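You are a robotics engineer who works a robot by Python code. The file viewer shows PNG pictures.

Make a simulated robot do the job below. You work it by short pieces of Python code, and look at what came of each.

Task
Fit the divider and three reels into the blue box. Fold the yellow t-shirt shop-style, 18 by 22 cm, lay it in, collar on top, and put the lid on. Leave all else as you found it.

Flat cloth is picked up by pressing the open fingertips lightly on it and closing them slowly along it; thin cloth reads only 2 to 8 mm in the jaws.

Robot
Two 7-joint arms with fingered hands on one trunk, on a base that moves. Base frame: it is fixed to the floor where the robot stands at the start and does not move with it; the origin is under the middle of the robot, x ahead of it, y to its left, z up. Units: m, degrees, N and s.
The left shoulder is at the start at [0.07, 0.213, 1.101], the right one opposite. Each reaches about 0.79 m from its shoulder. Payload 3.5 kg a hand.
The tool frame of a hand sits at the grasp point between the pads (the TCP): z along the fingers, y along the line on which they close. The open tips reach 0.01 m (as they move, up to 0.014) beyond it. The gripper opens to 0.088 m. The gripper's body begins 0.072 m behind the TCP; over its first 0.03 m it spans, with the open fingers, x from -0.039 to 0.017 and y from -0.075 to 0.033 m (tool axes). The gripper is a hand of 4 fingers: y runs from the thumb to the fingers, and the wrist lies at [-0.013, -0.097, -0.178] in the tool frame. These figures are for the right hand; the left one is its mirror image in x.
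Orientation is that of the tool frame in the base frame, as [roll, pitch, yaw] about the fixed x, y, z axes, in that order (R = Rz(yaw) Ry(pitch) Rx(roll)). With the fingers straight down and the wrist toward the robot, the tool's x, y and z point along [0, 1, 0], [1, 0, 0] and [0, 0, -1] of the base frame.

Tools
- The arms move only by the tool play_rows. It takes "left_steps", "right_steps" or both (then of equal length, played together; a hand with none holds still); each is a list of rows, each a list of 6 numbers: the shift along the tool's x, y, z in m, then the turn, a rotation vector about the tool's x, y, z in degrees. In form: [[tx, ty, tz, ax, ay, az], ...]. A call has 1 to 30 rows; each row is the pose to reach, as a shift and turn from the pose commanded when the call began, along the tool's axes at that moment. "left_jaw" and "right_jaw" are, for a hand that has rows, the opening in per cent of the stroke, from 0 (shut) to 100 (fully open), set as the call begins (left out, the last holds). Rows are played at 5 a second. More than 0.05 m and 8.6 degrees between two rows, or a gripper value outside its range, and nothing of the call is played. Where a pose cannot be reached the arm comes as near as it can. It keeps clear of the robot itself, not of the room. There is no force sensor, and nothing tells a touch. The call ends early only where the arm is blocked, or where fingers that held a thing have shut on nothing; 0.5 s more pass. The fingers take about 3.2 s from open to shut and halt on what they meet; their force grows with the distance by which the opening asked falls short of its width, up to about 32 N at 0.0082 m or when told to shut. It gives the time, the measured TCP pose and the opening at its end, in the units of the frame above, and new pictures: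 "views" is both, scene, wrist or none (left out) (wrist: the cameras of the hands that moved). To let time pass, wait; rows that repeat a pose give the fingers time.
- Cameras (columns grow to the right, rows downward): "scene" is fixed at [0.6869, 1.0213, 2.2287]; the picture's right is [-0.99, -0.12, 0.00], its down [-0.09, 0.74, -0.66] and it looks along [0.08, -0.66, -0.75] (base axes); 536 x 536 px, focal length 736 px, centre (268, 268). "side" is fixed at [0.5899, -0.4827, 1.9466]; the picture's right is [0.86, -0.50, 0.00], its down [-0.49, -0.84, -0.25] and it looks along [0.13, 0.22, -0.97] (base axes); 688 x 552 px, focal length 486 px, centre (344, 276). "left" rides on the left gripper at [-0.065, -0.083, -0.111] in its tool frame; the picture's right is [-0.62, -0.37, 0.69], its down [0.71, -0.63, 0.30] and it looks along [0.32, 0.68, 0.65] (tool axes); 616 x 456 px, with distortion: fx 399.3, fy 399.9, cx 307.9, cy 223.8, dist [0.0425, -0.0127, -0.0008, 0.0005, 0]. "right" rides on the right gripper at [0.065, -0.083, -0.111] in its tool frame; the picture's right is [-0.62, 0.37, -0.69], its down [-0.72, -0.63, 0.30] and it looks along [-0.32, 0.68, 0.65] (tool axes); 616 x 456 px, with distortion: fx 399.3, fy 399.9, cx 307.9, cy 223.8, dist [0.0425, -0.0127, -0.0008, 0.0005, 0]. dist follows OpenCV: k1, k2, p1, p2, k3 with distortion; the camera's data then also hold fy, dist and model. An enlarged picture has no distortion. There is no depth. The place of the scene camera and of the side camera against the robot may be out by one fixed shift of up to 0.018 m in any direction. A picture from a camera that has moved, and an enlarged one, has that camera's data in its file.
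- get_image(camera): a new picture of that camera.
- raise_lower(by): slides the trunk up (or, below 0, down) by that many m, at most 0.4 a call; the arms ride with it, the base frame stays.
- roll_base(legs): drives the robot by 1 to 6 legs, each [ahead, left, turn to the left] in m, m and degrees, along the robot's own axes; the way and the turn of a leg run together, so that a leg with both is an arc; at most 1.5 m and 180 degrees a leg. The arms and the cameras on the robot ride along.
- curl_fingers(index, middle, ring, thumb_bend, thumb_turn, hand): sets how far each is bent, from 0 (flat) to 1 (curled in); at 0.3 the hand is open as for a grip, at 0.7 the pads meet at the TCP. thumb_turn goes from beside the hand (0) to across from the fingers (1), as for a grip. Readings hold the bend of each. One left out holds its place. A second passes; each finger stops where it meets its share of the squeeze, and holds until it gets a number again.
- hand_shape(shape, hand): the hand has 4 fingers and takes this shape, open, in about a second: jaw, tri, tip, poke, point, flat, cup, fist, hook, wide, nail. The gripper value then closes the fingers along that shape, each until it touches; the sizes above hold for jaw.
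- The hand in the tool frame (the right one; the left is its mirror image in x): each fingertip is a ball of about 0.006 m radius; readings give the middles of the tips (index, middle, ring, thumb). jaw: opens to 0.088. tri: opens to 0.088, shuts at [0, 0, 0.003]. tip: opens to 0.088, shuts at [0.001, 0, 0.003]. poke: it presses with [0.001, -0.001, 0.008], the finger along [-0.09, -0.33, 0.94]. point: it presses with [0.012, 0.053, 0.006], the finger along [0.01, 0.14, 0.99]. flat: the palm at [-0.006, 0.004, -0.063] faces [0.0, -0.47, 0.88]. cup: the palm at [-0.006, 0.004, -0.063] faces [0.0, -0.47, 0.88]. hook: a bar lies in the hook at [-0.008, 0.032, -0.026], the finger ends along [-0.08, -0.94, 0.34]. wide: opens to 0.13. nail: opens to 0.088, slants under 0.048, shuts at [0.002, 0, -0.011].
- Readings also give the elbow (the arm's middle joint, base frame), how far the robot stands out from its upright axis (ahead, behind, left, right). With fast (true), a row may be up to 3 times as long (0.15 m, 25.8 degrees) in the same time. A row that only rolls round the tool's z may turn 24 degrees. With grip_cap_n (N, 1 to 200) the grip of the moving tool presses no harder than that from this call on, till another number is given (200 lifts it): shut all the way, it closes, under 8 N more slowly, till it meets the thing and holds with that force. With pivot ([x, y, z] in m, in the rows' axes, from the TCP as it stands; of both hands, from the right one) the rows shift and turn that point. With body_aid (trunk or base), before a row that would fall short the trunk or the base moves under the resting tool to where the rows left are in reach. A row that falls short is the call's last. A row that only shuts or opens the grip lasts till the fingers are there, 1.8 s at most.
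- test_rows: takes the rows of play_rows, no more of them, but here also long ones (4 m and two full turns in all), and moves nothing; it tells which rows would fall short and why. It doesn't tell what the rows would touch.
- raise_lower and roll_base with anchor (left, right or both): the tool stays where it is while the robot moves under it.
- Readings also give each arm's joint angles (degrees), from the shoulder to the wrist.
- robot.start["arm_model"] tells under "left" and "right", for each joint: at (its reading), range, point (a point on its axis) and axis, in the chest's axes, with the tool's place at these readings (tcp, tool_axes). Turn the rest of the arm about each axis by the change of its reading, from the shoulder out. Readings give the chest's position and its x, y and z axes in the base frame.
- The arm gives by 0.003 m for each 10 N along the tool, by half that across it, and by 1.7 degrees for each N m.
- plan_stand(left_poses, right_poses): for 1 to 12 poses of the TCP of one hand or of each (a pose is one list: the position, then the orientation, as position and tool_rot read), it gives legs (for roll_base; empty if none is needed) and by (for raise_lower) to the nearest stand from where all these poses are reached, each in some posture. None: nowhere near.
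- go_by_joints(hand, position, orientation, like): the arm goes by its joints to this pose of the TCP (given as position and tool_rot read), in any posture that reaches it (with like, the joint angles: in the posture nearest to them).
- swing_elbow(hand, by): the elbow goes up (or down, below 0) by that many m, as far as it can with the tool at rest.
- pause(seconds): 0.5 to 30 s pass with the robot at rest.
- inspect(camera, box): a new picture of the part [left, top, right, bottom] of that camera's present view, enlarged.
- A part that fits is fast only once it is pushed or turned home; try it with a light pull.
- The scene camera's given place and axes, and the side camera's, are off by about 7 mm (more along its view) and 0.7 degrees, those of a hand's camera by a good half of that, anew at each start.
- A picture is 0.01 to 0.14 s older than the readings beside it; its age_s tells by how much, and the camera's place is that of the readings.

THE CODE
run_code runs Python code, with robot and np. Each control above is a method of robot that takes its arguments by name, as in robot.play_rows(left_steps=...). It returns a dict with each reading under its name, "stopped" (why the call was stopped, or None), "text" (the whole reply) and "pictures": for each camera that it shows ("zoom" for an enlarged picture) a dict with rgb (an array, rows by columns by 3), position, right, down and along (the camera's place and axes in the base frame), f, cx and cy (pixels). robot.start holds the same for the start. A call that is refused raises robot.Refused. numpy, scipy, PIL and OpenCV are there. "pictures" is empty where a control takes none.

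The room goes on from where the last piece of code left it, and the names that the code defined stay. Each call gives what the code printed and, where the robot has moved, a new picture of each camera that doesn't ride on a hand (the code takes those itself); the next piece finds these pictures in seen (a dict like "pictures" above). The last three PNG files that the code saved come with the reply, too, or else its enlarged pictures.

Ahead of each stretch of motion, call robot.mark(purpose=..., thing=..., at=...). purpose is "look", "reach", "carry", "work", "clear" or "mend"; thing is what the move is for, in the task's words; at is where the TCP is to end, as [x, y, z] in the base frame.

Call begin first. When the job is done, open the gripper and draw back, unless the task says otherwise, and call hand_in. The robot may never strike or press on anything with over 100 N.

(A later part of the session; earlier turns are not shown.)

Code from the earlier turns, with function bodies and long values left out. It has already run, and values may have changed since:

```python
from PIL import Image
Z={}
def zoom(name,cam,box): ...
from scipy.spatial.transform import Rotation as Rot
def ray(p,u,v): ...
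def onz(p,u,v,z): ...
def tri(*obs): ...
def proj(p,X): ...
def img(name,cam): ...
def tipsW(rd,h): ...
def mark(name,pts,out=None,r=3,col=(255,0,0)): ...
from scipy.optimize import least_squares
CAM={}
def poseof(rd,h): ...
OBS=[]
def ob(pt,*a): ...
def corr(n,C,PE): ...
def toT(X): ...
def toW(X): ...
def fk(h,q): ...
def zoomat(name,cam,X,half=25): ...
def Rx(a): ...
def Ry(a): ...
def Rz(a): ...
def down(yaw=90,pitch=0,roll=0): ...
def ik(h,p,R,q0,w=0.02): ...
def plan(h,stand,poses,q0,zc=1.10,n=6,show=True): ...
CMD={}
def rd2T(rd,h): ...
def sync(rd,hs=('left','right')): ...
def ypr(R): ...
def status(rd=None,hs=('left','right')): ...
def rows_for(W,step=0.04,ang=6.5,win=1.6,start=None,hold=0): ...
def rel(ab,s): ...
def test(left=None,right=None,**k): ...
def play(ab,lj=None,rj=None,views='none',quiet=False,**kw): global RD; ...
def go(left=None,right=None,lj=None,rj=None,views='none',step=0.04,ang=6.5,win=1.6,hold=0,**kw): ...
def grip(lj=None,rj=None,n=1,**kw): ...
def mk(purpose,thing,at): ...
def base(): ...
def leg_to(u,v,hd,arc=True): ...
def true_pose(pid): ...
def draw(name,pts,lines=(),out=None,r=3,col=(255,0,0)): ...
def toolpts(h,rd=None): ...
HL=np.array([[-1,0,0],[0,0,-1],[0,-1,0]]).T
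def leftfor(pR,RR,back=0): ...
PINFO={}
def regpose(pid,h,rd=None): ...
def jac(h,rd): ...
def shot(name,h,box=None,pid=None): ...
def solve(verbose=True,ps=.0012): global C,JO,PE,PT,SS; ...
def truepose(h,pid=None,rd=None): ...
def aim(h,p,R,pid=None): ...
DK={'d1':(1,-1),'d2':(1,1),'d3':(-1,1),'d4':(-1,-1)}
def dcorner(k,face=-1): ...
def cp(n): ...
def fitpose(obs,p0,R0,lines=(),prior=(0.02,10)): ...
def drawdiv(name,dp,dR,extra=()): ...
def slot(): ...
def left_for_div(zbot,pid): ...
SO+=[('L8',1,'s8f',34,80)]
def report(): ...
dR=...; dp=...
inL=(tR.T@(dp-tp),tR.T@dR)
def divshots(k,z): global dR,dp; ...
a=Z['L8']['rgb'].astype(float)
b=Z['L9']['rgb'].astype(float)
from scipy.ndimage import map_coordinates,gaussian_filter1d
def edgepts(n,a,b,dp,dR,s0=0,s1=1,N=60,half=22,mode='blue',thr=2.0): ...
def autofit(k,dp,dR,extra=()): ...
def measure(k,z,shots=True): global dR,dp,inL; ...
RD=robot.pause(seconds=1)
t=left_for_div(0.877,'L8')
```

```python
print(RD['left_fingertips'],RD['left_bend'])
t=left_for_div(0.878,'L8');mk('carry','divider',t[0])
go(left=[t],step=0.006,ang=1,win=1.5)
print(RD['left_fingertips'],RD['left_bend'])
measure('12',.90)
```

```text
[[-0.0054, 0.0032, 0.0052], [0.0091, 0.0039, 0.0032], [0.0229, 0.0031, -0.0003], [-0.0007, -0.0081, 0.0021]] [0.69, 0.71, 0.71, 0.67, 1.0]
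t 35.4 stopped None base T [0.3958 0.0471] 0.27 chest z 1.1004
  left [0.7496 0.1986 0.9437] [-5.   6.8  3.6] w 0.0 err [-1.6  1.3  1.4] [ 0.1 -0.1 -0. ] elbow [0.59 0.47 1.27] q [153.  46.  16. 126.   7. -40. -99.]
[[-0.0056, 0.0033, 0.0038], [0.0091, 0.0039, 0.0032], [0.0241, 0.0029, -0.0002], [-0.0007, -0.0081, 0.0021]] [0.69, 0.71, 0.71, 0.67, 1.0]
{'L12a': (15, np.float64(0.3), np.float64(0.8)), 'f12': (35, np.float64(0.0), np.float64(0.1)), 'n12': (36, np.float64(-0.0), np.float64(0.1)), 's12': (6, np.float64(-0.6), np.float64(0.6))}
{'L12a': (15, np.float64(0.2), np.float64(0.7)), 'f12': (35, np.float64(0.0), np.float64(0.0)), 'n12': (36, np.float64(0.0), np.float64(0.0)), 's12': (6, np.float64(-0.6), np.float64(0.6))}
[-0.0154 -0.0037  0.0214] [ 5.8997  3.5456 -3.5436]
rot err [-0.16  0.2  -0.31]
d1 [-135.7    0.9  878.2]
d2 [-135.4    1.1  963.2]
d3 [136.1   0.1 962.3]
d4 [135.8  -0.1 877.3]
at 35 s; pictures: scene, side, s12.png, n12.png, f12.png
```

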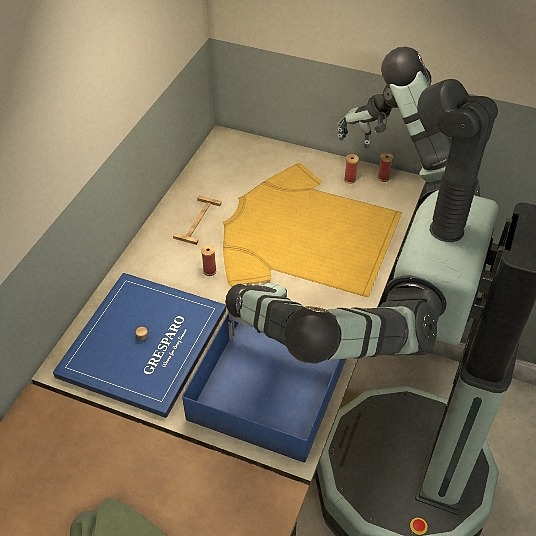

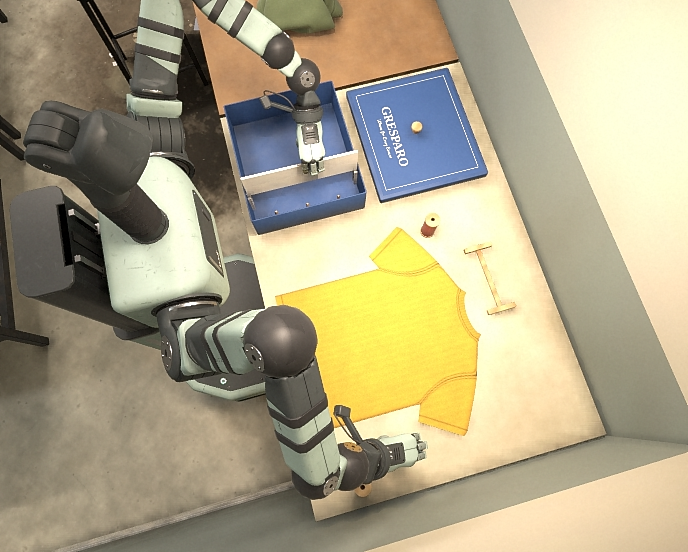

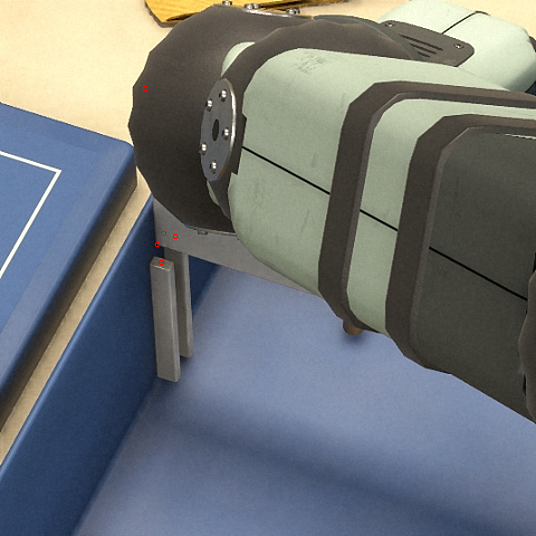

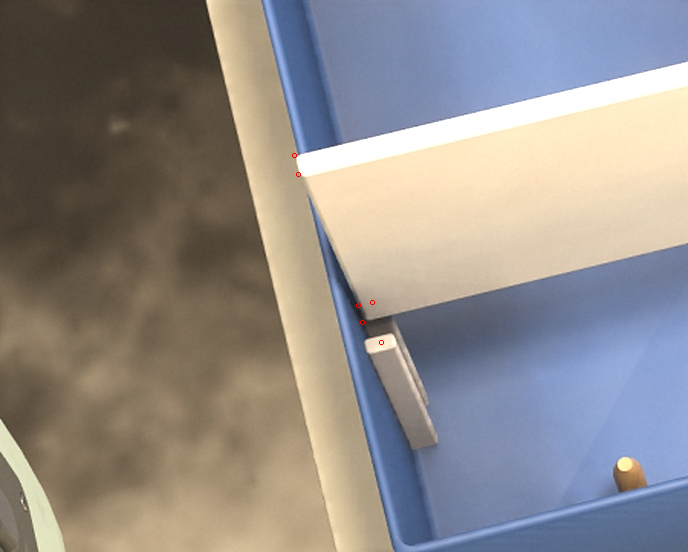

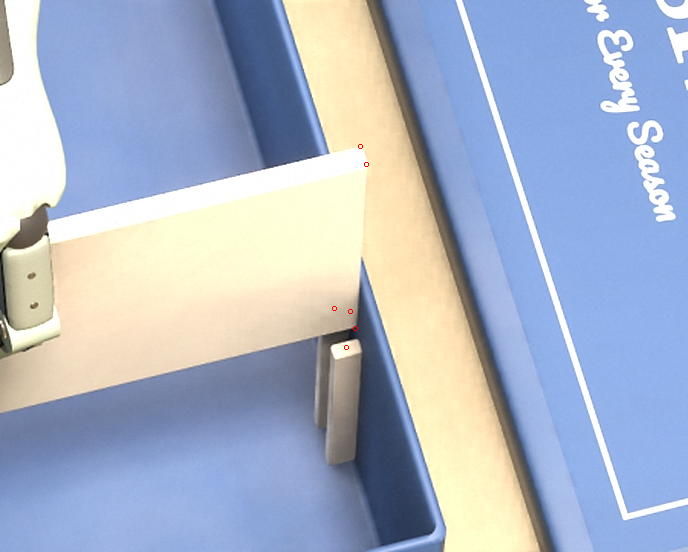

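```python
t0=left_for_div(0.876,'L8');t=left_for_div(0.862,'L8');mk('work','divider',t[0])
go(left=[(t0[0],Rz(.25)@t0[1]),(t[0],Rz(.25)@t[1])],step=0.006,ang=1,win=1.2)
measure('13',.89)
```

```text
t 36.7 stopped None base T [0.3958 0.0471] 0.27 chest z 1.1004
  left [0.7494 0.1987 0.9278] [-4.4  6.8  3.6] w 0.0 err [-1.6  1.9  1.2] [-0.   0.1  0. ] elbow [0.6  0.47 1.27] q [ 150.   46.   16.  127.    6.  -38. -101.]
{'L13a': (15, np.float64(0.3), np.float64(0.7)), 'f13': (35, np.float64(-0.0), np.float64(0.1)), 'n13': (37, np.float64(-0.0), np.float64(0.1)), 's13': (6, np.float64(-0.7), np.float64(0.7))}
{'L13a': (15, np.float64(0.4), np.float64(0.8)), 'f13': (35, np.float64(-0.0), np.float64(0.0)), 'n13': (37, np.float64(0.0), np.float64(0.1)), 's13': (6, np.float64(-0.6), np.float64(0.6))}
[-0.0154 -0.0037  0.0214] [ 5.8426  3.5896 -3.3495]
rot err [-0.19  0.14  0.08]
d1 [-136.    -0.   862.1]
d2 [-135.7    0.3  947.1]
d3 [135.7   1.1 946.5]
d4 [135.5   0.8 861.5]
at 37 s; pictures: scene, side, s13.png, n13.png, f13.png
```

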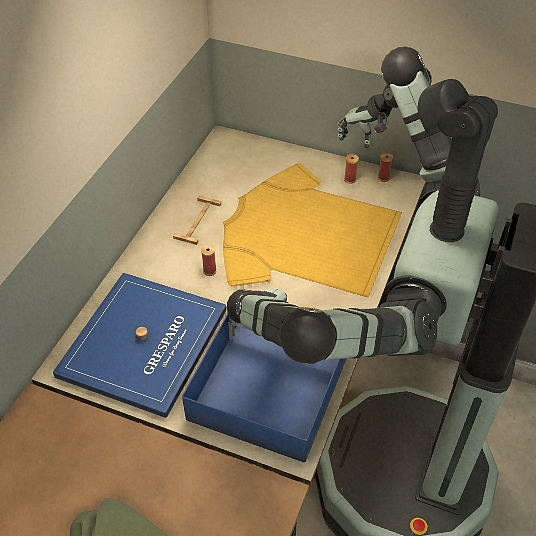

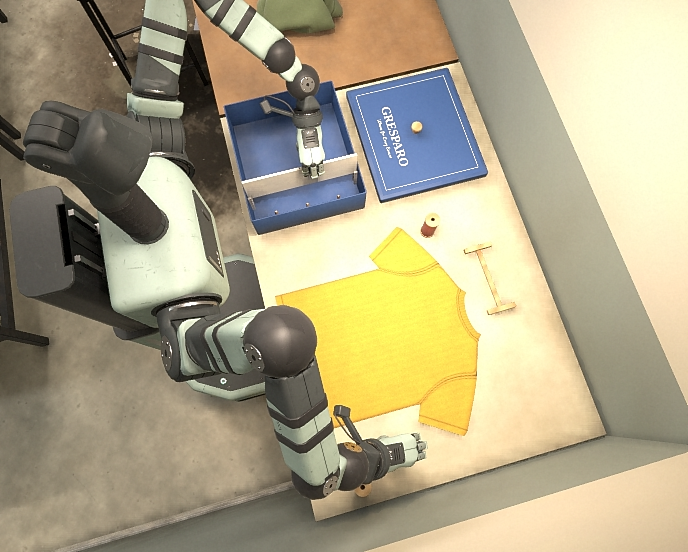

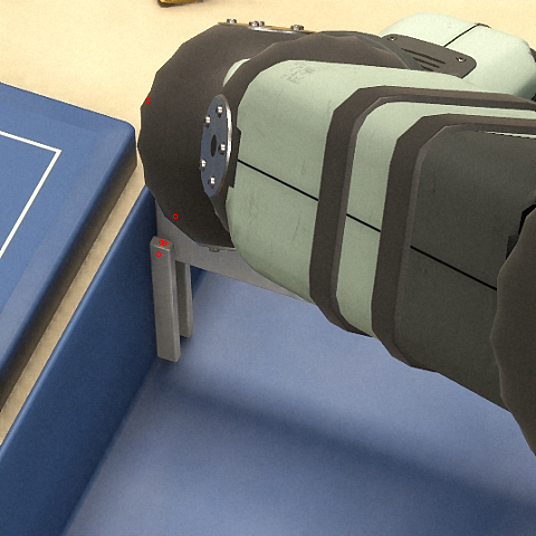

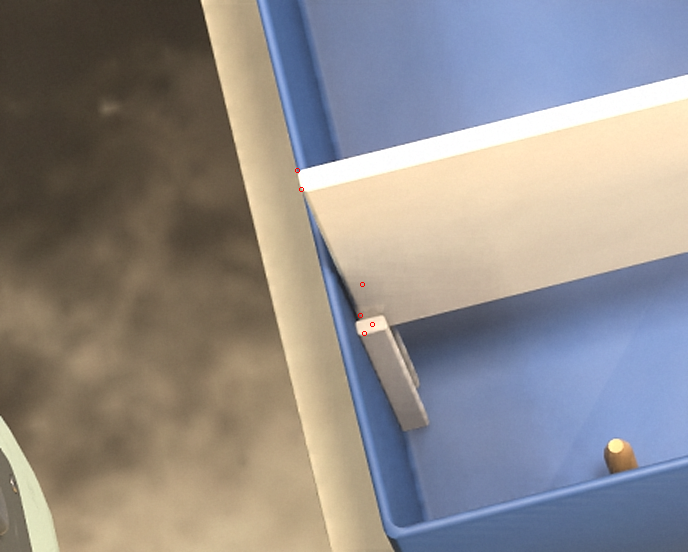

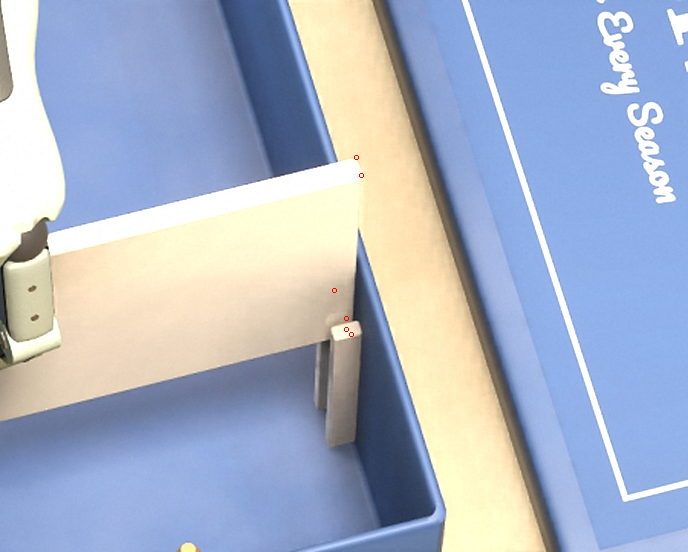

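```python
t=left_for_div(0.803,'L8');mk('work','divider',t[0])
t1=left_for_div(0.812,'L8')
go(left=[(*t1,0.012),(*t,0.005)],win=1.5)
measure('14',.87)
```

```text
t 38.6 stopped None base T [0.3958 0.0471] 0.27 chest z 1.1007
  left [0.7495 0.1967 0.8731] [-4.4  6.9  2.9] w 0.0 err [-1.5  0.5  5.2] [-0.4 -0.4  0.1] elbow [0.63 0.46 1.25] q [ 139.   45.   15.  125.    3.  -31. -107.]
{'n14': (36, np.float64(-0.0), np.float64(0.1)), 's14': (7, np.float64(-0.6), np.float64(0.6)), 'f14': (36, np.float64(-0.0), np.float64(0.1)), 'L14a': (15, np.float64(0.4), np.float64(0.8))}
{'n14': (36, np.float64(0.1), np.float64(0.1)), 's14': (8, np.float64(-1.3), np.float64(1.3)), 'f14': (36, np.float64(0.0), np.float64(0.1)), 'L14a': (14, np.float64(0.4), np.float64(0.8))}
[-0.0155 -0.0044  0.0202] [ 6.4282  2.6807 -3.2539]
rot err [ 0.38  0.33 -0.19]
d1 [-136.1    0.3  808.5]
d2 [-135.7   -0.3  893.5]
d3 [135.8  -0.7 892. ]
d4 [135.3  -0.1 807. ]
at 39 s; pictures: scene, side, s14.png, n14.png, f14.png
```

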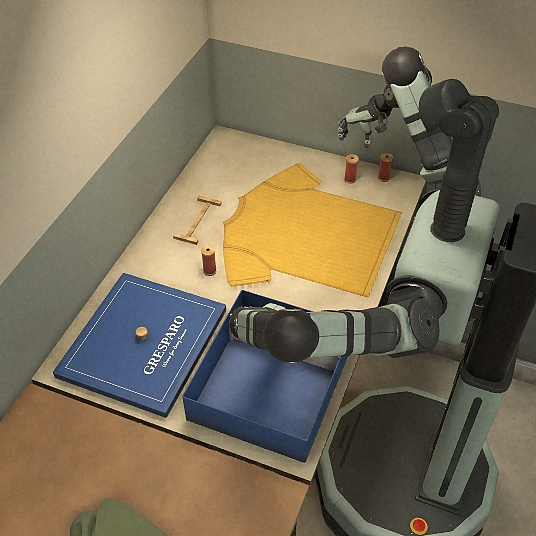

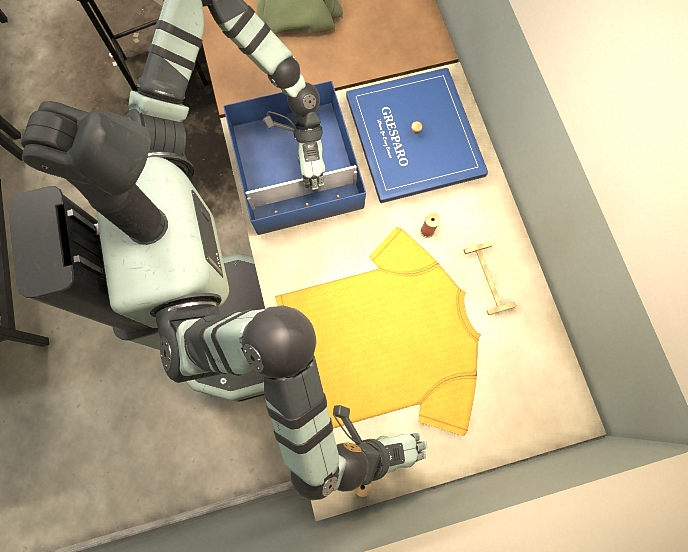

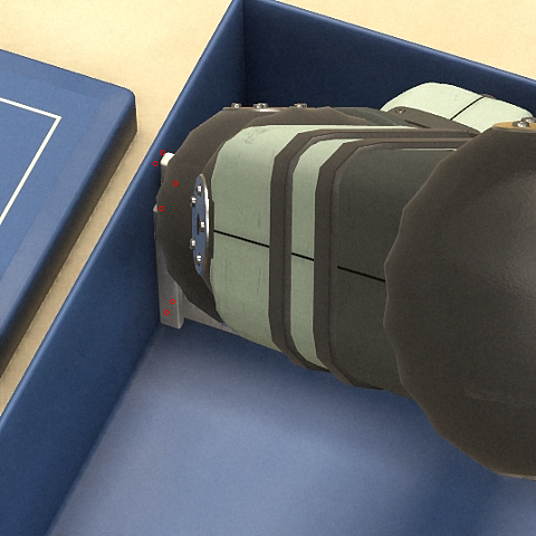

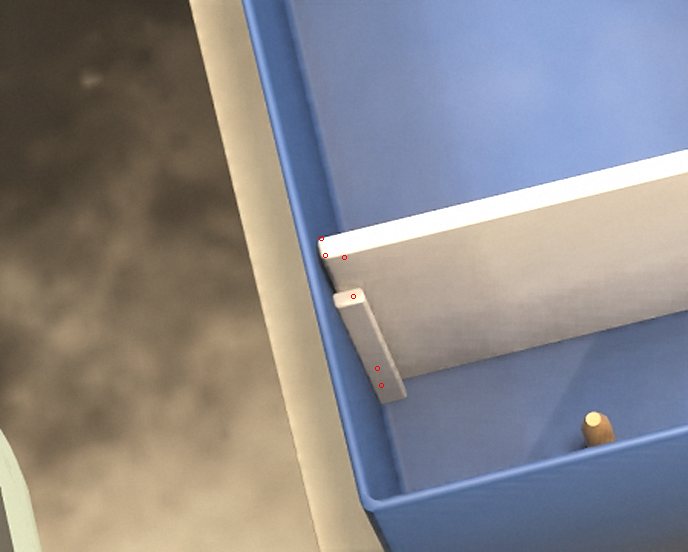

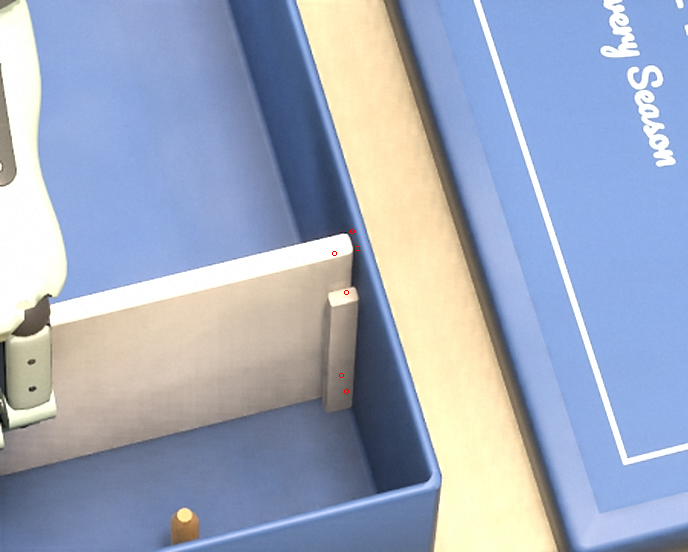

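```python
pseat,Rseat=CMD['left']
mk('work','divider',pseat+[0,0,.009])
go(left=[(pseat+[0,0,.009],Rseat)],step=0.005,win=1)
measure('15',.87)
```

```text
t 39.5 stopped None base T [0.3958 0.0471] 0.27 chest z 1.1006
  left [0.7493 0.1968 0.8775] [-4.3  6.7  3.2] w 0.0 err [-1.7  0.6  0.6] [-0.1 -0.1  0.2] elbow [0.63 0.46 1.25] q [ 140.   45.   15.  126.    3.  -31. -106.]
{'f15': (36, np.float64(-0.0), np.float64(0.1)), 'n15': (37, np.float64(0.0), np.float64(0.1)), 's15': (7, np.float64(-0.5), np.float64(0.5)), 'L15a': (14, np.float64(0.4), np.float64(0.9))}
{'f15': (36, np.float64(0.0), np.float64(0.0)), 'n15': (36, np.float64(0.0), np.float64(0.1)), 's15': (7, np.float64(-0.5), np.float64(0.5)), 'L15a': (14, np.float64(0.5), np.float64(0.8))}
[-0.0155 -0.0043  0.0212] [ 6.3511  2.6858 -3.3772]
rot err [0.51 0.62 0.04]
d1 [-136.6   -0.2  812.7]
d2 [-135.7   -1.   897.7]
d3 [135.8  -0.3 894.8]
d4 [134.8   0.4 809.8]
at 40 s; pictures: scene, side, s15.png, n15.png, f15.png
```

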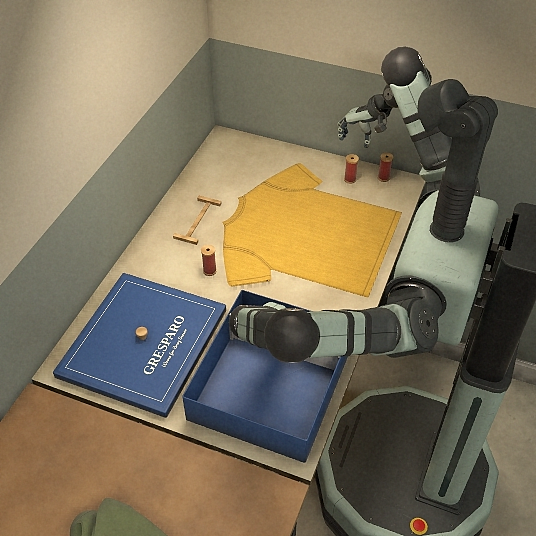

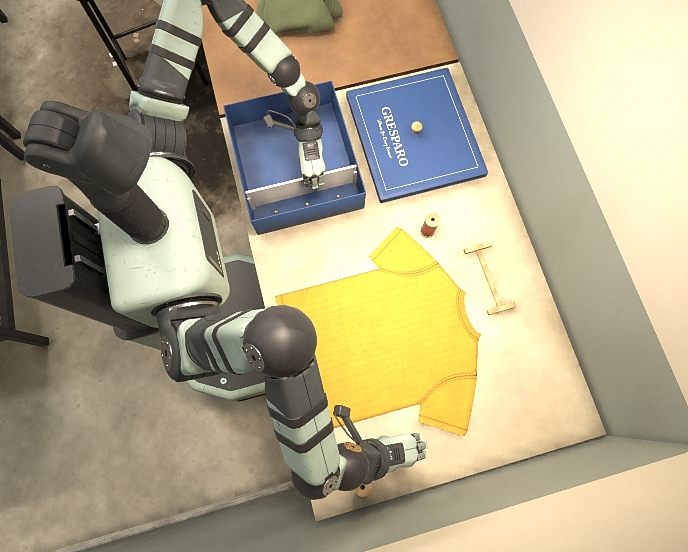

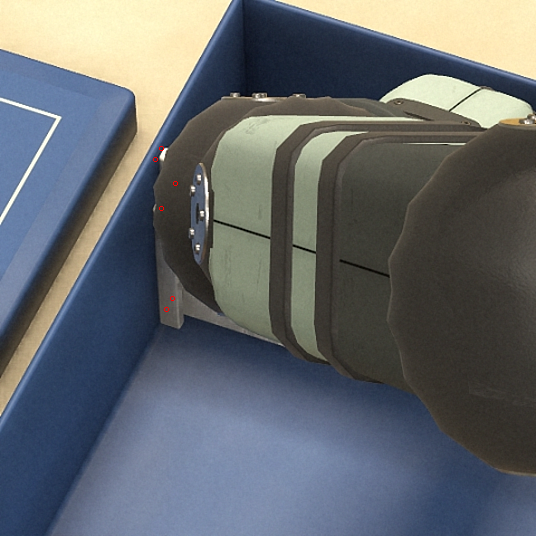

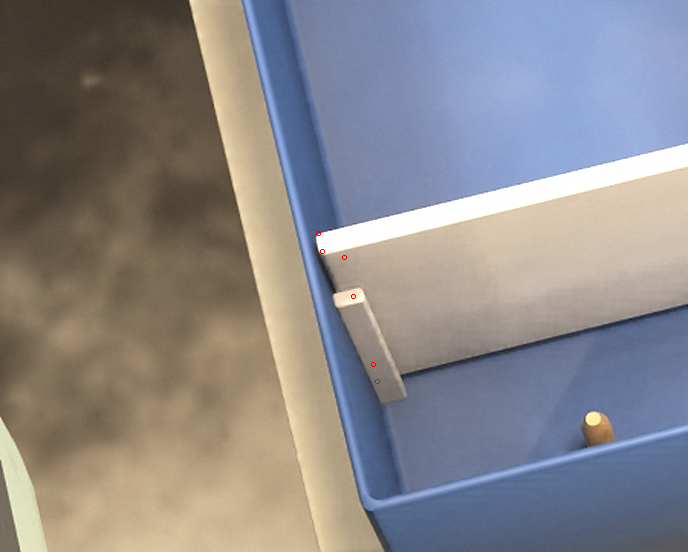

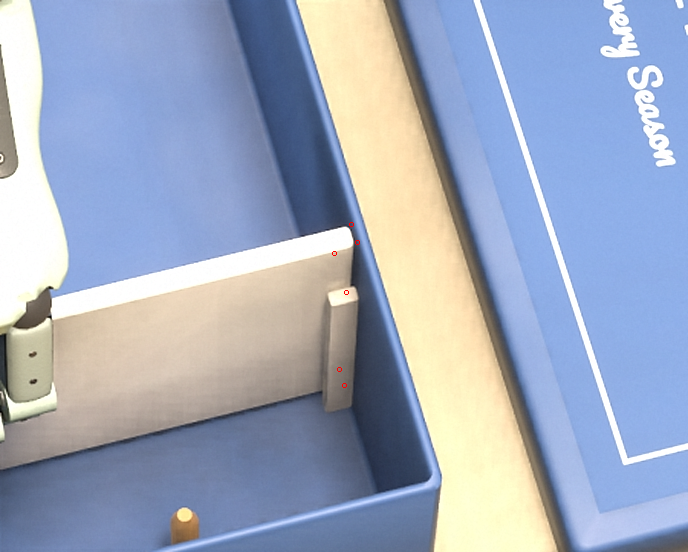

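```python
mk('work','divider',pseat)
go(left=[(pseat+[0,0,-.001],Rseat)],step=0.005,win=1)
mk('clear','divider',pseat+[0.02,-.01,.09])
go(left=[(pseat+[0,0,.003],Rseat,.003)],lj=32,win=1,hold=3)
go(left=[(pseat+[0,0,.045],Rseat,.02),([0.85,0.13,1.0],down(25)),([0.97,0.05,0.97],down(60))],win=2)
RD=robot.hand_shape(shape='tri',hand='left');RD=robot.hand_shape(shape='tri',hand='right')
print(RD['left_fingertips'],RD['right_fingertips'],RD['left_bend']);status()
shot('L16','left');shot('R16','right')
zoom('bx16','side',[225,140,385,240]);CAM['bx16']=('side',None)
```

```text
t 40.7 stopped None base T [0.3958 0.0471] 0.27 chest z 1.1004
  left [0.7499 0.1965 0.8733] [-4.3  6.9  2.9] w 0.0 err [-1.1  0.3  6.4] [-0.4 -0.4  0.2] elbow [0.63 0.46 1.24] q [ 139.   45.   15.  125.    3.  -31. -107.]
t 42.1 stopped None base T [0.3958 0.0471] 0.27 chest z 1.1001
  left [0.7495 0.1968 0.8721] [-4.3  6.7  3.2] w 0.0279 err [-1.5  0.6  1.2] [-0.1 -0.1  0.2] elbow [0.63 0.46 1.24] q [ 139.   45.   15.  126.    4.  -30. -107.]
t 46.1 stopped None base T [0.3958 0.0471] 0.27 chest z 1.1009
  left [0.9686 0.051  0.9715] [60.  -0.1 -0.1] w 0.0282 err [-1.4  1.   1.5] [ 0.1  0.  -0. ] elbow [0.69 0.27 1.29] q [135.   7.  41.  92.  24. -11. -27.]
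[[-0.008, 0.0505, 0.0017], [0.007, 0.0498, 0.0033], [0.0206, -0.0055, -0.0458], [-0.0004, -0.0502, 0.0015]] [[0.0067, 0.049, 0.0026], [-0.0071, 0.0494, 0.003], [-0.0209, -0.0058, -0.045], [-0.0002, -0.0501, 0.0001]] [0.31, 0.3, 0.95, 0.36, 0.97]
t 48.1 stopped None base T [0.3958 0.0471] 0.27 chest z 1.1009
  left [0.9686 0.051  0.9714] [60.  -0.1 -0.1] w 0.08 err [-1.4  1.   1.4] [ 0.1  0.  -0. ] elbow [0.69 0.27 1.29] q [135.   7.  41.  92.  24. -11. -27.]
  right [ 0.7726 -0.42    0.9708] [82.   0.   0.2] w 0.0804 err [-2.4 -0.   0.8] [-0.2  0.  -0. ] elbow [ 0.63 -0.23  1.34] q [147.   7. -70. 122. -57.  -3. -31.]
at 50 s; pictures: scene, side, L16.png, R16.png, bx16.png
```

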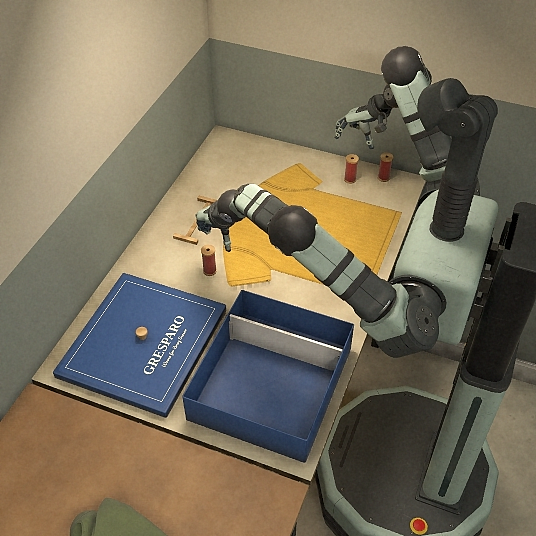

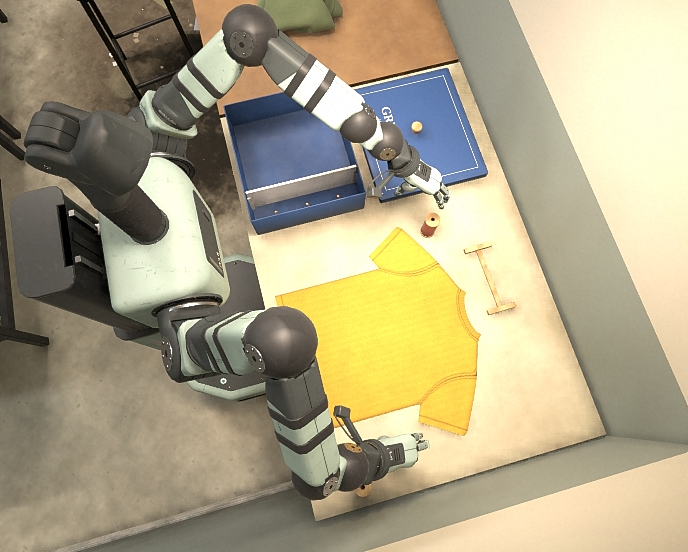

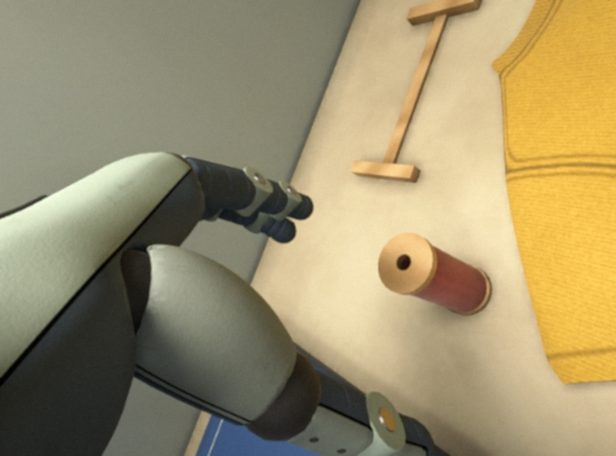

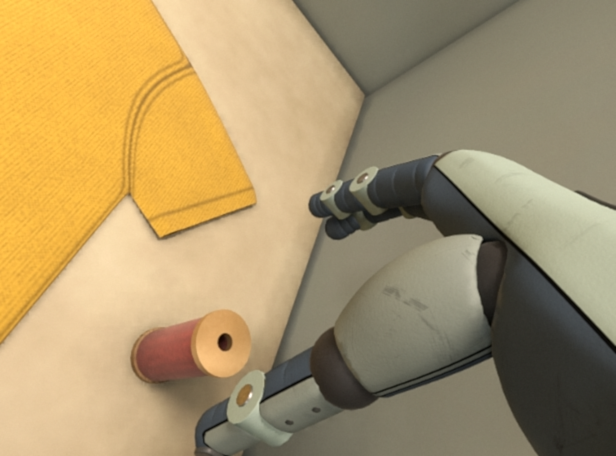

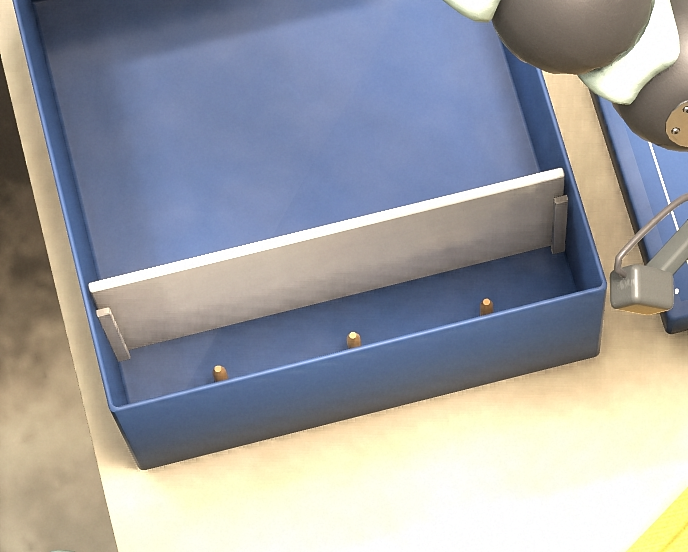

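```python
ob('r1',('L16',403.5,262,1));ob('colL',('L16',493,66,2));ob('slvLo',('L16',565,383,3))
ob('r2',('R16',225,342,1));ob('pitR',('R16',129,193,2));ob('slvRi',('R16',160,236,2));ob('slvRo',('R16',255,203,2))
zoomat('h16a','side',toW(CMD['left'][0]+[0,0,.1]),40);zoomat('h16b','side',toW(CMD['right'][0]+[0,0,.1]),40);zoomat('h16c','scene',toW(CMD['right'][0]+[0,0,.06]),40)
draw('h16a',toolpts('left'));draw('h16b',toolpts('right'));draw('h16c',toolpts('right'))
```

```text
at 53 s; pictures: h16a.png, h16b.png, h16c.png
```

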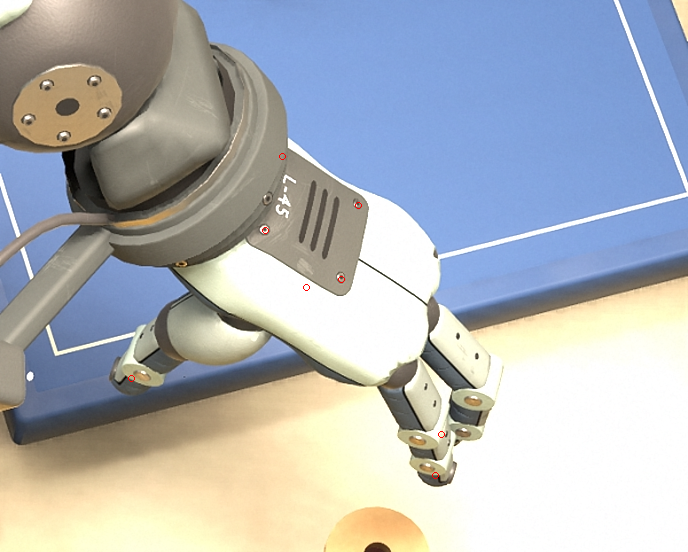

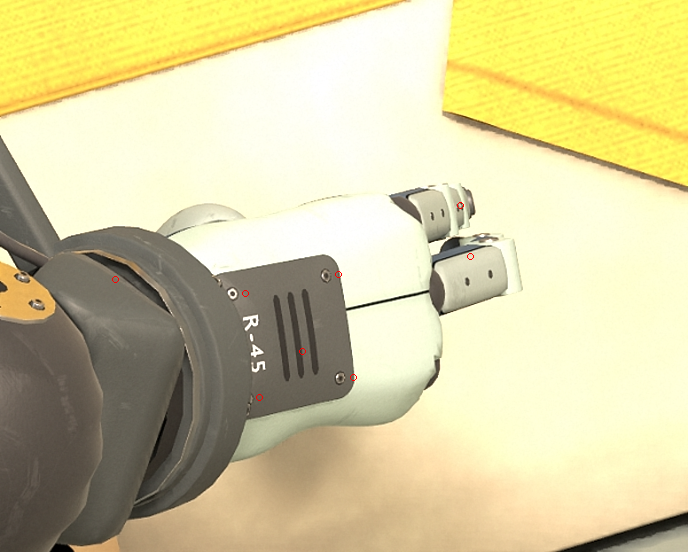

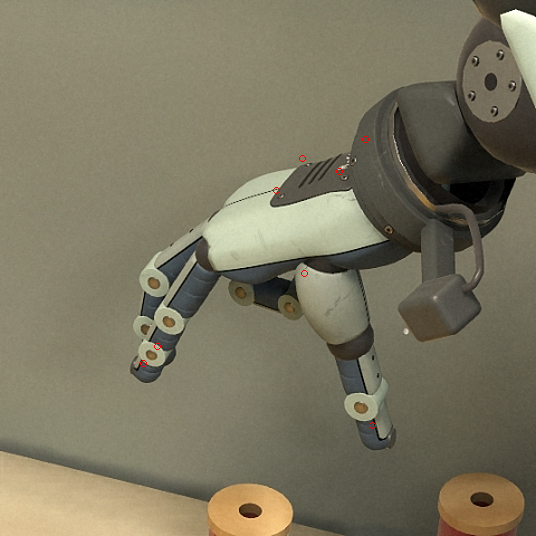

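```python
SO+=[('L16',1,'h16a',358,203),('L16',0,'h16a',341,277),('L16',2,'h16a',264,230),('R16',0,'h16b',326,275),('R16',1,'h16b',340,378),('R16',2,'h16b',232,293),('R16',0,'h16c',282,196),('R16',2,'h16c',345,177)]
solve()
r1,r2,r3=[toT(PT[k]) for k in('r1','r2','r3')];print(r1,r2,r3)
GD=0.012
a=aim('left',r1-[0,0,GD],down(60),'L16');b=aim('right',r2-[0,0,GD],down(82),'R16')
up=np.array([0,0,.04])
mk('reach','reels',a[0])
go(left=[(a[0]+up,a[1]),(*a,.018)],right=[(b[0]+up,b[1]),(*b,.018)],lj=72,rj=72,step=.03)
shot('L17','left');shot('R17','right')
print(RD['left_fingertips'],RD['right_fingertips'])
```

```text
rms 0.49562994709327424
big ('R4', 0, 'c4_scene', 368, 167) [-2.4775 -1.4081]
L0 [3.3 1.7 0.3] [ 0.2  -0.57  0.32] rest [ 0.1 -0.1  0.2]
L1 [ 4.  -0.2 -2.3] [0.22 0.49 0.78] rest [ 0.6 -0.2  0.4]
L16 [ 2.7  1.9 -2. ] [ 0.35 -0.68  0.59] rest [-0.6 -0.1 -1. ]
L4 [ 3.5  0.  -2.7] [0.2  0.47 0.78] rest [ 0.1  0.1 -0. ]
L7 [ 3.3 -0.7 -3.1] [0.36 0.4  0.72] rest [ 0.3 -0.5  0.1]
L8 [ 2.7  2.8 -2.5] [ 0.55 -0.16  1.06] rest [-0.2  0.9 -0.3]
R0 [ 0.4 -0.4 -0.6] [ 0.17 -0.22 -0.22] rest [ 0.7 -0.   0.7]
R1 [-1.3 -3.8 -3.3] [-0.02  0.13 -0.05] rest [-0.8 -1.3 -1.1]
R16 [-1.9 -0.3 -1.3] [-0.07 -0.15 -0.3 ] rest [-0.7  0.2  0.1]
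R4 [ 0.8 -0.2 -0.1] [ 0.16  0.24 -0.36] rest [0.5 0.5 0.6]
R7 [ 0.3 -0.  -0.5] [ 0.25  0.26 -0.5 ] rest [0.  0.5 0.2]
{'left': array([-0.15, -0.23, -0.25, -0.23,  0.26,  0.62,  0.1 ]), 'right': array([-0.14,  0.16, -0.15,  0.23, -0.08,  0.32, -0.1 ])}
[1.0093 0.026  0.8829] [ 0.7781 -0.4497  0.8829] [ 0.6891 -0.4929  0.8828]
t 55.5 stopped None base T [0.3958 0.0471] 0.27 chest z 1.101
  left [1.0068 0.0245 0.8728] [59.5 -0.3  0.7] w 0.0653 err [-1.2  1.3  1.3] [ 0. -0.  0.] elbow [0.74 0.24 1.22] q [118.  -1.  37.  78.  19.  -7. -30.]
  right [ 0.7806 -0.4485  0.8732] [82.2 -0.2 -0.4] w 0.0625 err [-1.8  0.8  1.9] [ 0.2  0.  -0.2] elbow [ 0.66 -0.3   1.28] q [135.  21. -62. 115. -55.   9. -36.]
[[-0.0072, 0.0371, 0.0038], [0.007, 0.0382, 0.0023], [0.0206, -0.0055, -0.0458], [0.0, -0.0384, 0.0034]] [[0.0075, 0.0386, 0.0026], [-0.0067, 0.0371, 0.0041], [-0.0214, -0.0064, -0.0459], [-0.0001, -0.0385, 0.0017]]
at 55 s; pictures: scene, side, L17.png, R17.png
```

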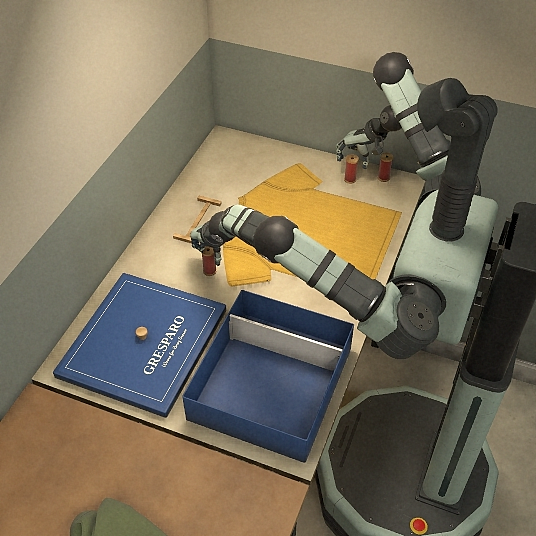

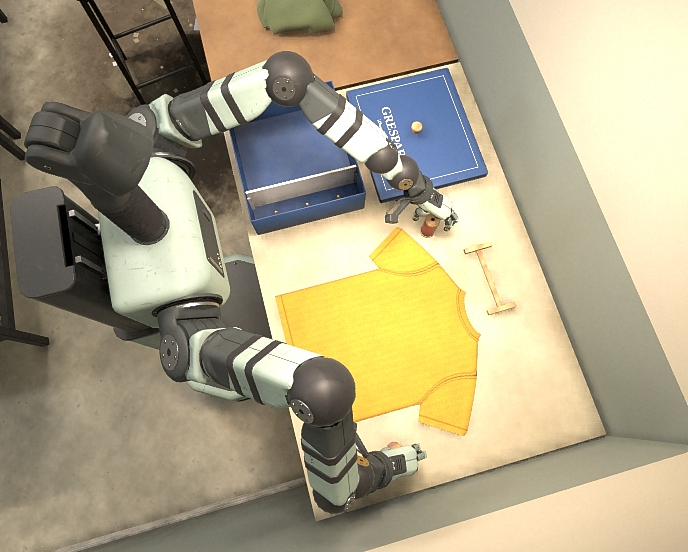

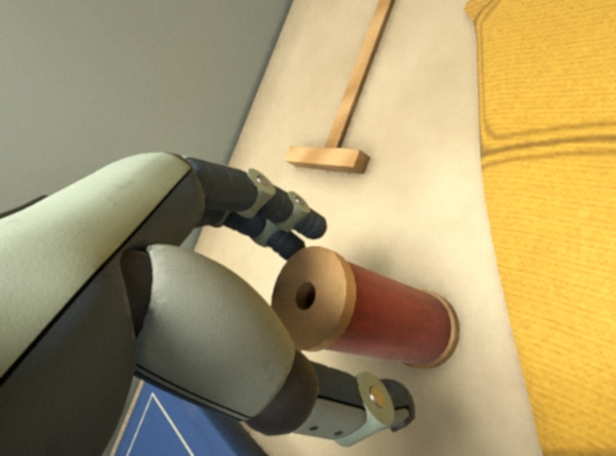

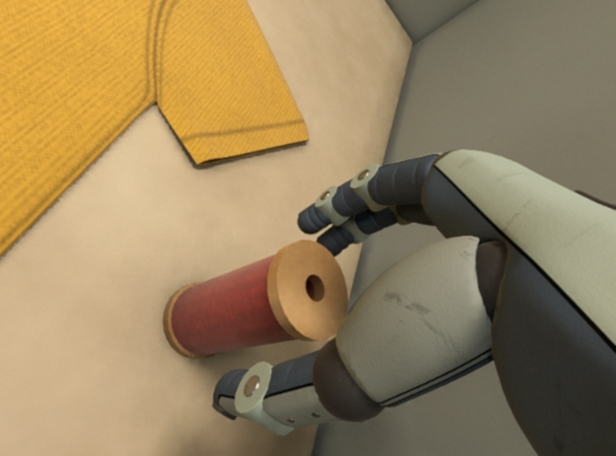

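```python
ob('r1',('L17',305,295,1));ob('r2',('R17',315,287.5,1))
for n,h,k in(('L17','left','r1'),('R17','right','r2')):
    tp,tR=truepose(h,n[0]+'16');print(tR.T@(toT(onz(cp(n),*[o[2:4] for o in OBS if o[1]==n][0],0.8829))-tp))
grip(lj=0,rj=0,n=2,grip_cap_n=12)
print(RD['left_fingertips'],RD['right_fingertips'])
shot('L18','left');shot('R18','right')
```

```text
[ 0.002   0.0032 -0.0122]
[-0.0009  0.0021 -0.0109]
t 58.2 stopped None base T [0.3958 0.0471] 0.27 chest z 1.1011
  left [1.0068 0.0242 0.873 ] [59.5 -0.3  0.7] w 0.0278 err [-1.2  1.   1.5] [ 0. -0.  0.] elbow [0.74 0.24 1.22] q [118.  -1.  37.  78.  19.  -7. -30.]
  right [ 0.7806 -0.4485  0.8731] [82.2 -0.2 -0.4] w 0.0262 err [-1.8  0.8  1.8] [ 0.2  0.  -0.2] elbow [ 0.66 -0.3   1.28] q [135.  21. -62. 115. -55.   9. -36.]
[[-0.0066, 0.0164, 0.0036], [0.007, 0.0186, 0.003], [0.0202, -0.0059, -0.0504], [0.0, -0.0227, 0.0022]] [[0.0083, 0.0185, 0.0031], [-0.0076, 0.0174, 0.0045], [-0.0212, -0.0057, -0.0524], [-0.0003, -0.0227, 0.0037]]
at 58 s; pictures: scene, side, L18.png, R18.png
```

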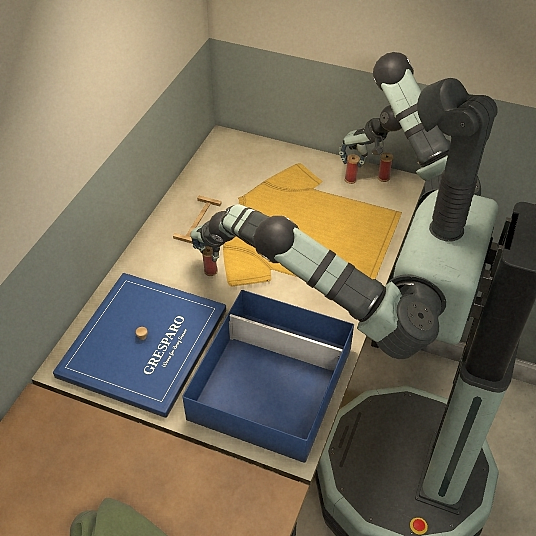

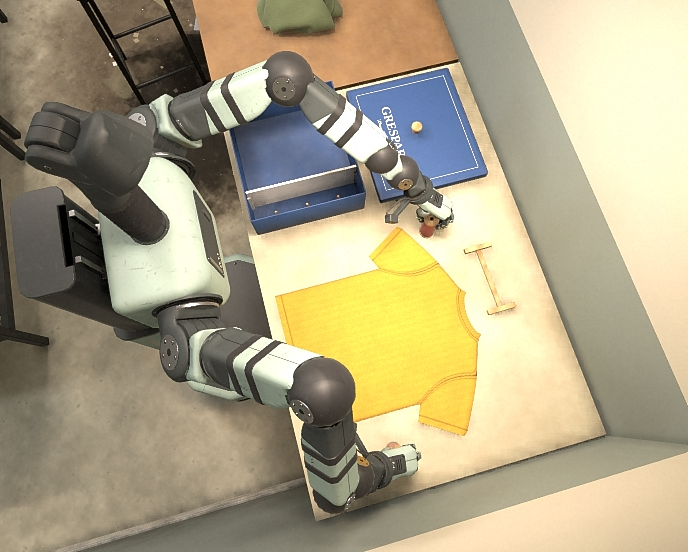

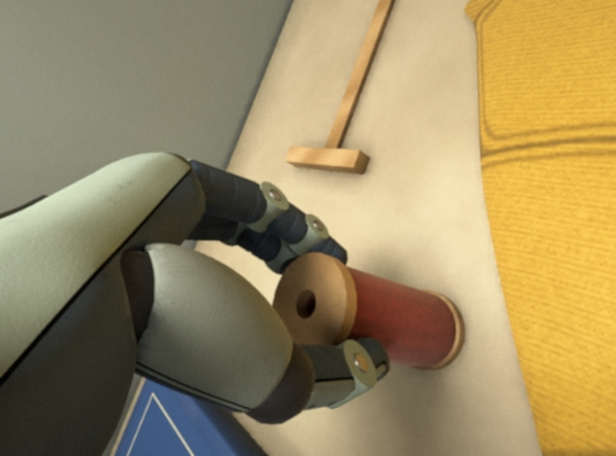

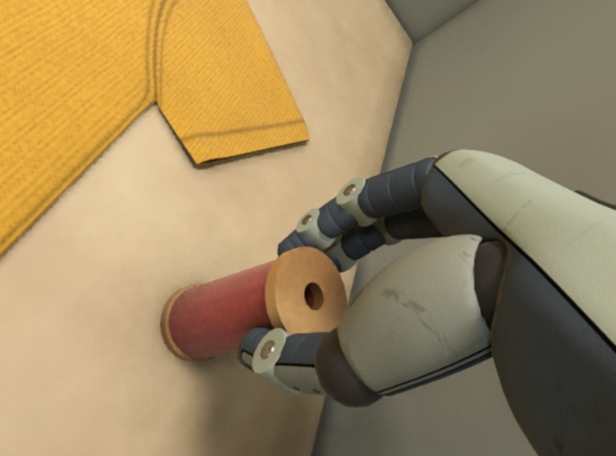

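```python
qL=RD['left_joint angles'];qR=RD['right_joint angles']
for SB in[(0.33,-0.02,0)]:
    print(SB)
    plan('left',SB,[([.9,.1,1.0],down(60)),([.815,.165,.99],down(70)),([.815,.165,.875],down(70)),([.815,.165,.99],down(70)),([.62,-.05,.81],down(30)),([.62,-.18,.81],down(30)),([.62,-.36,.81],down(20)),([1.01,-.13,.81],down(55)),([.645,-.13,.83],down(55))],qL)
    plan('right',SB,[([.735,.165,.99],down(120)),([.735,.165,.875],down(120)),([.689,-.493,.87],down(80)),([.655,.165,.99],down(120)),([.655,.165,.875],down(120)),([.915,.02,.81],down(90)),([.915,-.424,.81],down(90)),([1.01,-.275,.81],down(110)),([.645,-.275,.83],down(110))],qR)
```

```text
(0.33, -0.02, 0)
left [0.9 0.1 1. ] q [142.  20.  31.  96.  20. -17. -38.] err 0.000 elbow [0.59 0.28 1.31] wrist [0.77 0.18 1.22]
left [0.815 0.165 0.99 ] q [156.  32.  24. 121.  26.  -5. -32.] err 0.000 elbow [0.52 0.34 1.32] wrist [0.68 0.22 1.22]
left [0.815 0.165 0.875] q [138.  33.  22. 122.  18.  14. -37.] err 0.000 elbow [0.59 0.34 1.27] wrist [0.7  0.23 1.12]
left [0.815 0.165 0.99 ] q [156.  32.  24. 121.  26.  -5. -32.] err 0.000 elbow [0.52 0.34 1.32] wrist [0.68 0.22 1.22]
left [ 0.62 -0.05  0.81] q [121.   0.  43. 138.  14.  37. -39.] err 0.000 elbow [0.66 0.18 1.24] wrist [0.6  0.06 1.05]
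left [ 0.62 -0.18  0.81] q [120. -20.  57. 116.  27.  26. -20.] err 0.000 elbow [0.64 0.07 1.22] wrist [ 0.58 -0.07  1.06]
left [ 0.62 -0.36  0.81] q [ 60. -20.  98.  80.  47.  41. -93.] err 0.075 elbow [0.63 0.07 0.97] wrist [ 0.64 -0.16  1.  ]
left [ 1.01 -0.13  0.81] q [  75.  -20.  144.   10.   30.   34. -146.] err 0.036 elbow [0.67 0.08 1.05] wrist [ 0.87 -0.    1.01]
left [ 0.645 -0.13   0.83 ] q [   7.  -13.  136.  123.   42.  104. -132.] err 0.030 elbow [0.45 0.11 0.82] wrist [ 0.58 -0.01  0.97]
right [0.735 0.165 0.99 ] q [149. -20.  60.  96.  33. -12.   7.] err 0.022 elbow [ 0.55 -0.11  1.32] wrist [0.61 0.08 1.22]
right [0.735 0.165 0.875] q [121. -20.  66.  95.  51.  11.  -3.] err 0.000 elbow [ 0.63 -0.11  1.23] wrist [0.63 0.09 1.12]
right [ 0.689 -0.493  0.87 ] q [ 73. 110. 103. 123.  50.  12. -69.] err 0.031 elbow [ 0.33 -0.52  1.13] wrist [ 0.55 -0.5   1.11]
right [0.655 0.165 0.99 ] q [129. -16.  92. 103.  73.   3.   5.] err 0.079 elbow [ 0.61 -0.12  1.28] wrist [0.54 0.09 1.23]
right [0.655 0.165 0.875] q [103. -20.  86. 103.  81.  27.   4.] err 0.004 elbow [ 0.66 -0.1   1.16] wrist [0.57 0.1  1.12]
right [0.915 0.02  0.81 ] q [ 94.  -3.  71.  67.  61.  24. -21.] err 0.000 elbow [ 0.69 -0.19  1.11] wrist [ 0.8  -0.    1.06]
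right [ 0.915 -0.424  0.81 ] q [101.  60.  58.  80.  35.   4. -68.] err 0.000 elbow [ 0.57 -0.47  1.12] wrist [ 0.78 -0.44  1.05]
right [ 1.01  -0.275  0.81 ] q [ 94.  31.  59.  53.  31. -13. -74.] err 0.000 elbow [ 0.66 -0.36  1.11] wrist [ 0.87 -0.32  1.04]
right [ 0.645 -0.275  0.83 ] q [167. 118.  21. 141.  79.  18. -76.] err 0.056 elbow [ 0.4  -0.5   0.97] wrist [ 0.57 -0.39  1.06]
at 58 s; pictures: none, as the robot has not moved
```

```python
def emu(stand,left=None,right=None,dz=0,show=True):
    "test_rows as if the robot stood at stand, starting from the present posture"
    c=toT(RD['chest position']);b=np.array([c[0],c[1],0]);M=Rz(base()[2]-stand[2])
    tr=lambda W:[(b+M@(np.array(w[0],float)-[stand[0],stand[1],dz]),M@w[1]) for w in W]
    a={h+'_steps':rel(tr(W),CMD[h]) for h,W in(('left',left),('right',right)) if W}
    try: t=robot.test_rows(**a)['text']
    except robot.Refused as e: t='refused '+str(e)
    t='\n'.join(x for x in t.split('\n') if 'fingertips' not in x)
    if show: print(stand,t)
    return t
for S in[(0.29,0.10,0),(0.30,0.043,0),(0.30,0.10,10)]:
    emu(S,left=[([.8,.35,1.05],down(70))]*9,right=[([.72,-.35,1.0],down(85)),([.735,-.1,1.0],down(110)),([.735,.165,.99],down(120)),([.735,.165,.875],down(120)),([.735,.165,.95],down(120)),([.689,-.493,.95],down(80)),([.689,-.493,.87],down(80)),([.655,.165,.99],down(120)),([.655,.165,.875],down(120))])
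r=test(left=[([1.0,.026,.93],down(60)),([.9,.1,.995],down(62)),([.815,.165,.985],down(65)),([.815,.165,.875],down(65))])
```

```text
(0.29, 0.1, 0) right hand would fall short: row 8, 9 (row 8: joint 4 at its end (1 is at the shoulder); short by 0.336 m and 20.0 degrees; another posture of the arm reaches the last pose; with body_aid the robot looks for a place from which the rows are in reach)
(0.3, 0.043, 0) right hand would fall short: row 3, 4, 8, 9 (row 3: the arm would meet the robot's body; short by 0.262 m and 10.0 degrees; another posture of the arm reaches the last pose; with body_aid the robot looks for a place from which the rows are in reach)
(0.3, 0.1, 10) right hand would fall short: row 3, 4, 6, 7, 8, 9 (row 3: the arm would meet the robot's body; short by 0.21 m and 8.0 degrees; another posture of the arm reaches the last pose; with body_aid the robot looks for a place from which the rows are in reach)
13 rows; every row is in reach
left fingertips at the last pose, as now bent (base frame): [[0.838, -0.062, 0.873], [0.848, -0.052, 0.873], [0.838, -0.025, 0.927], [0.812, -0.031, 0.874]]
at 58 s; pictures: scene, side
```

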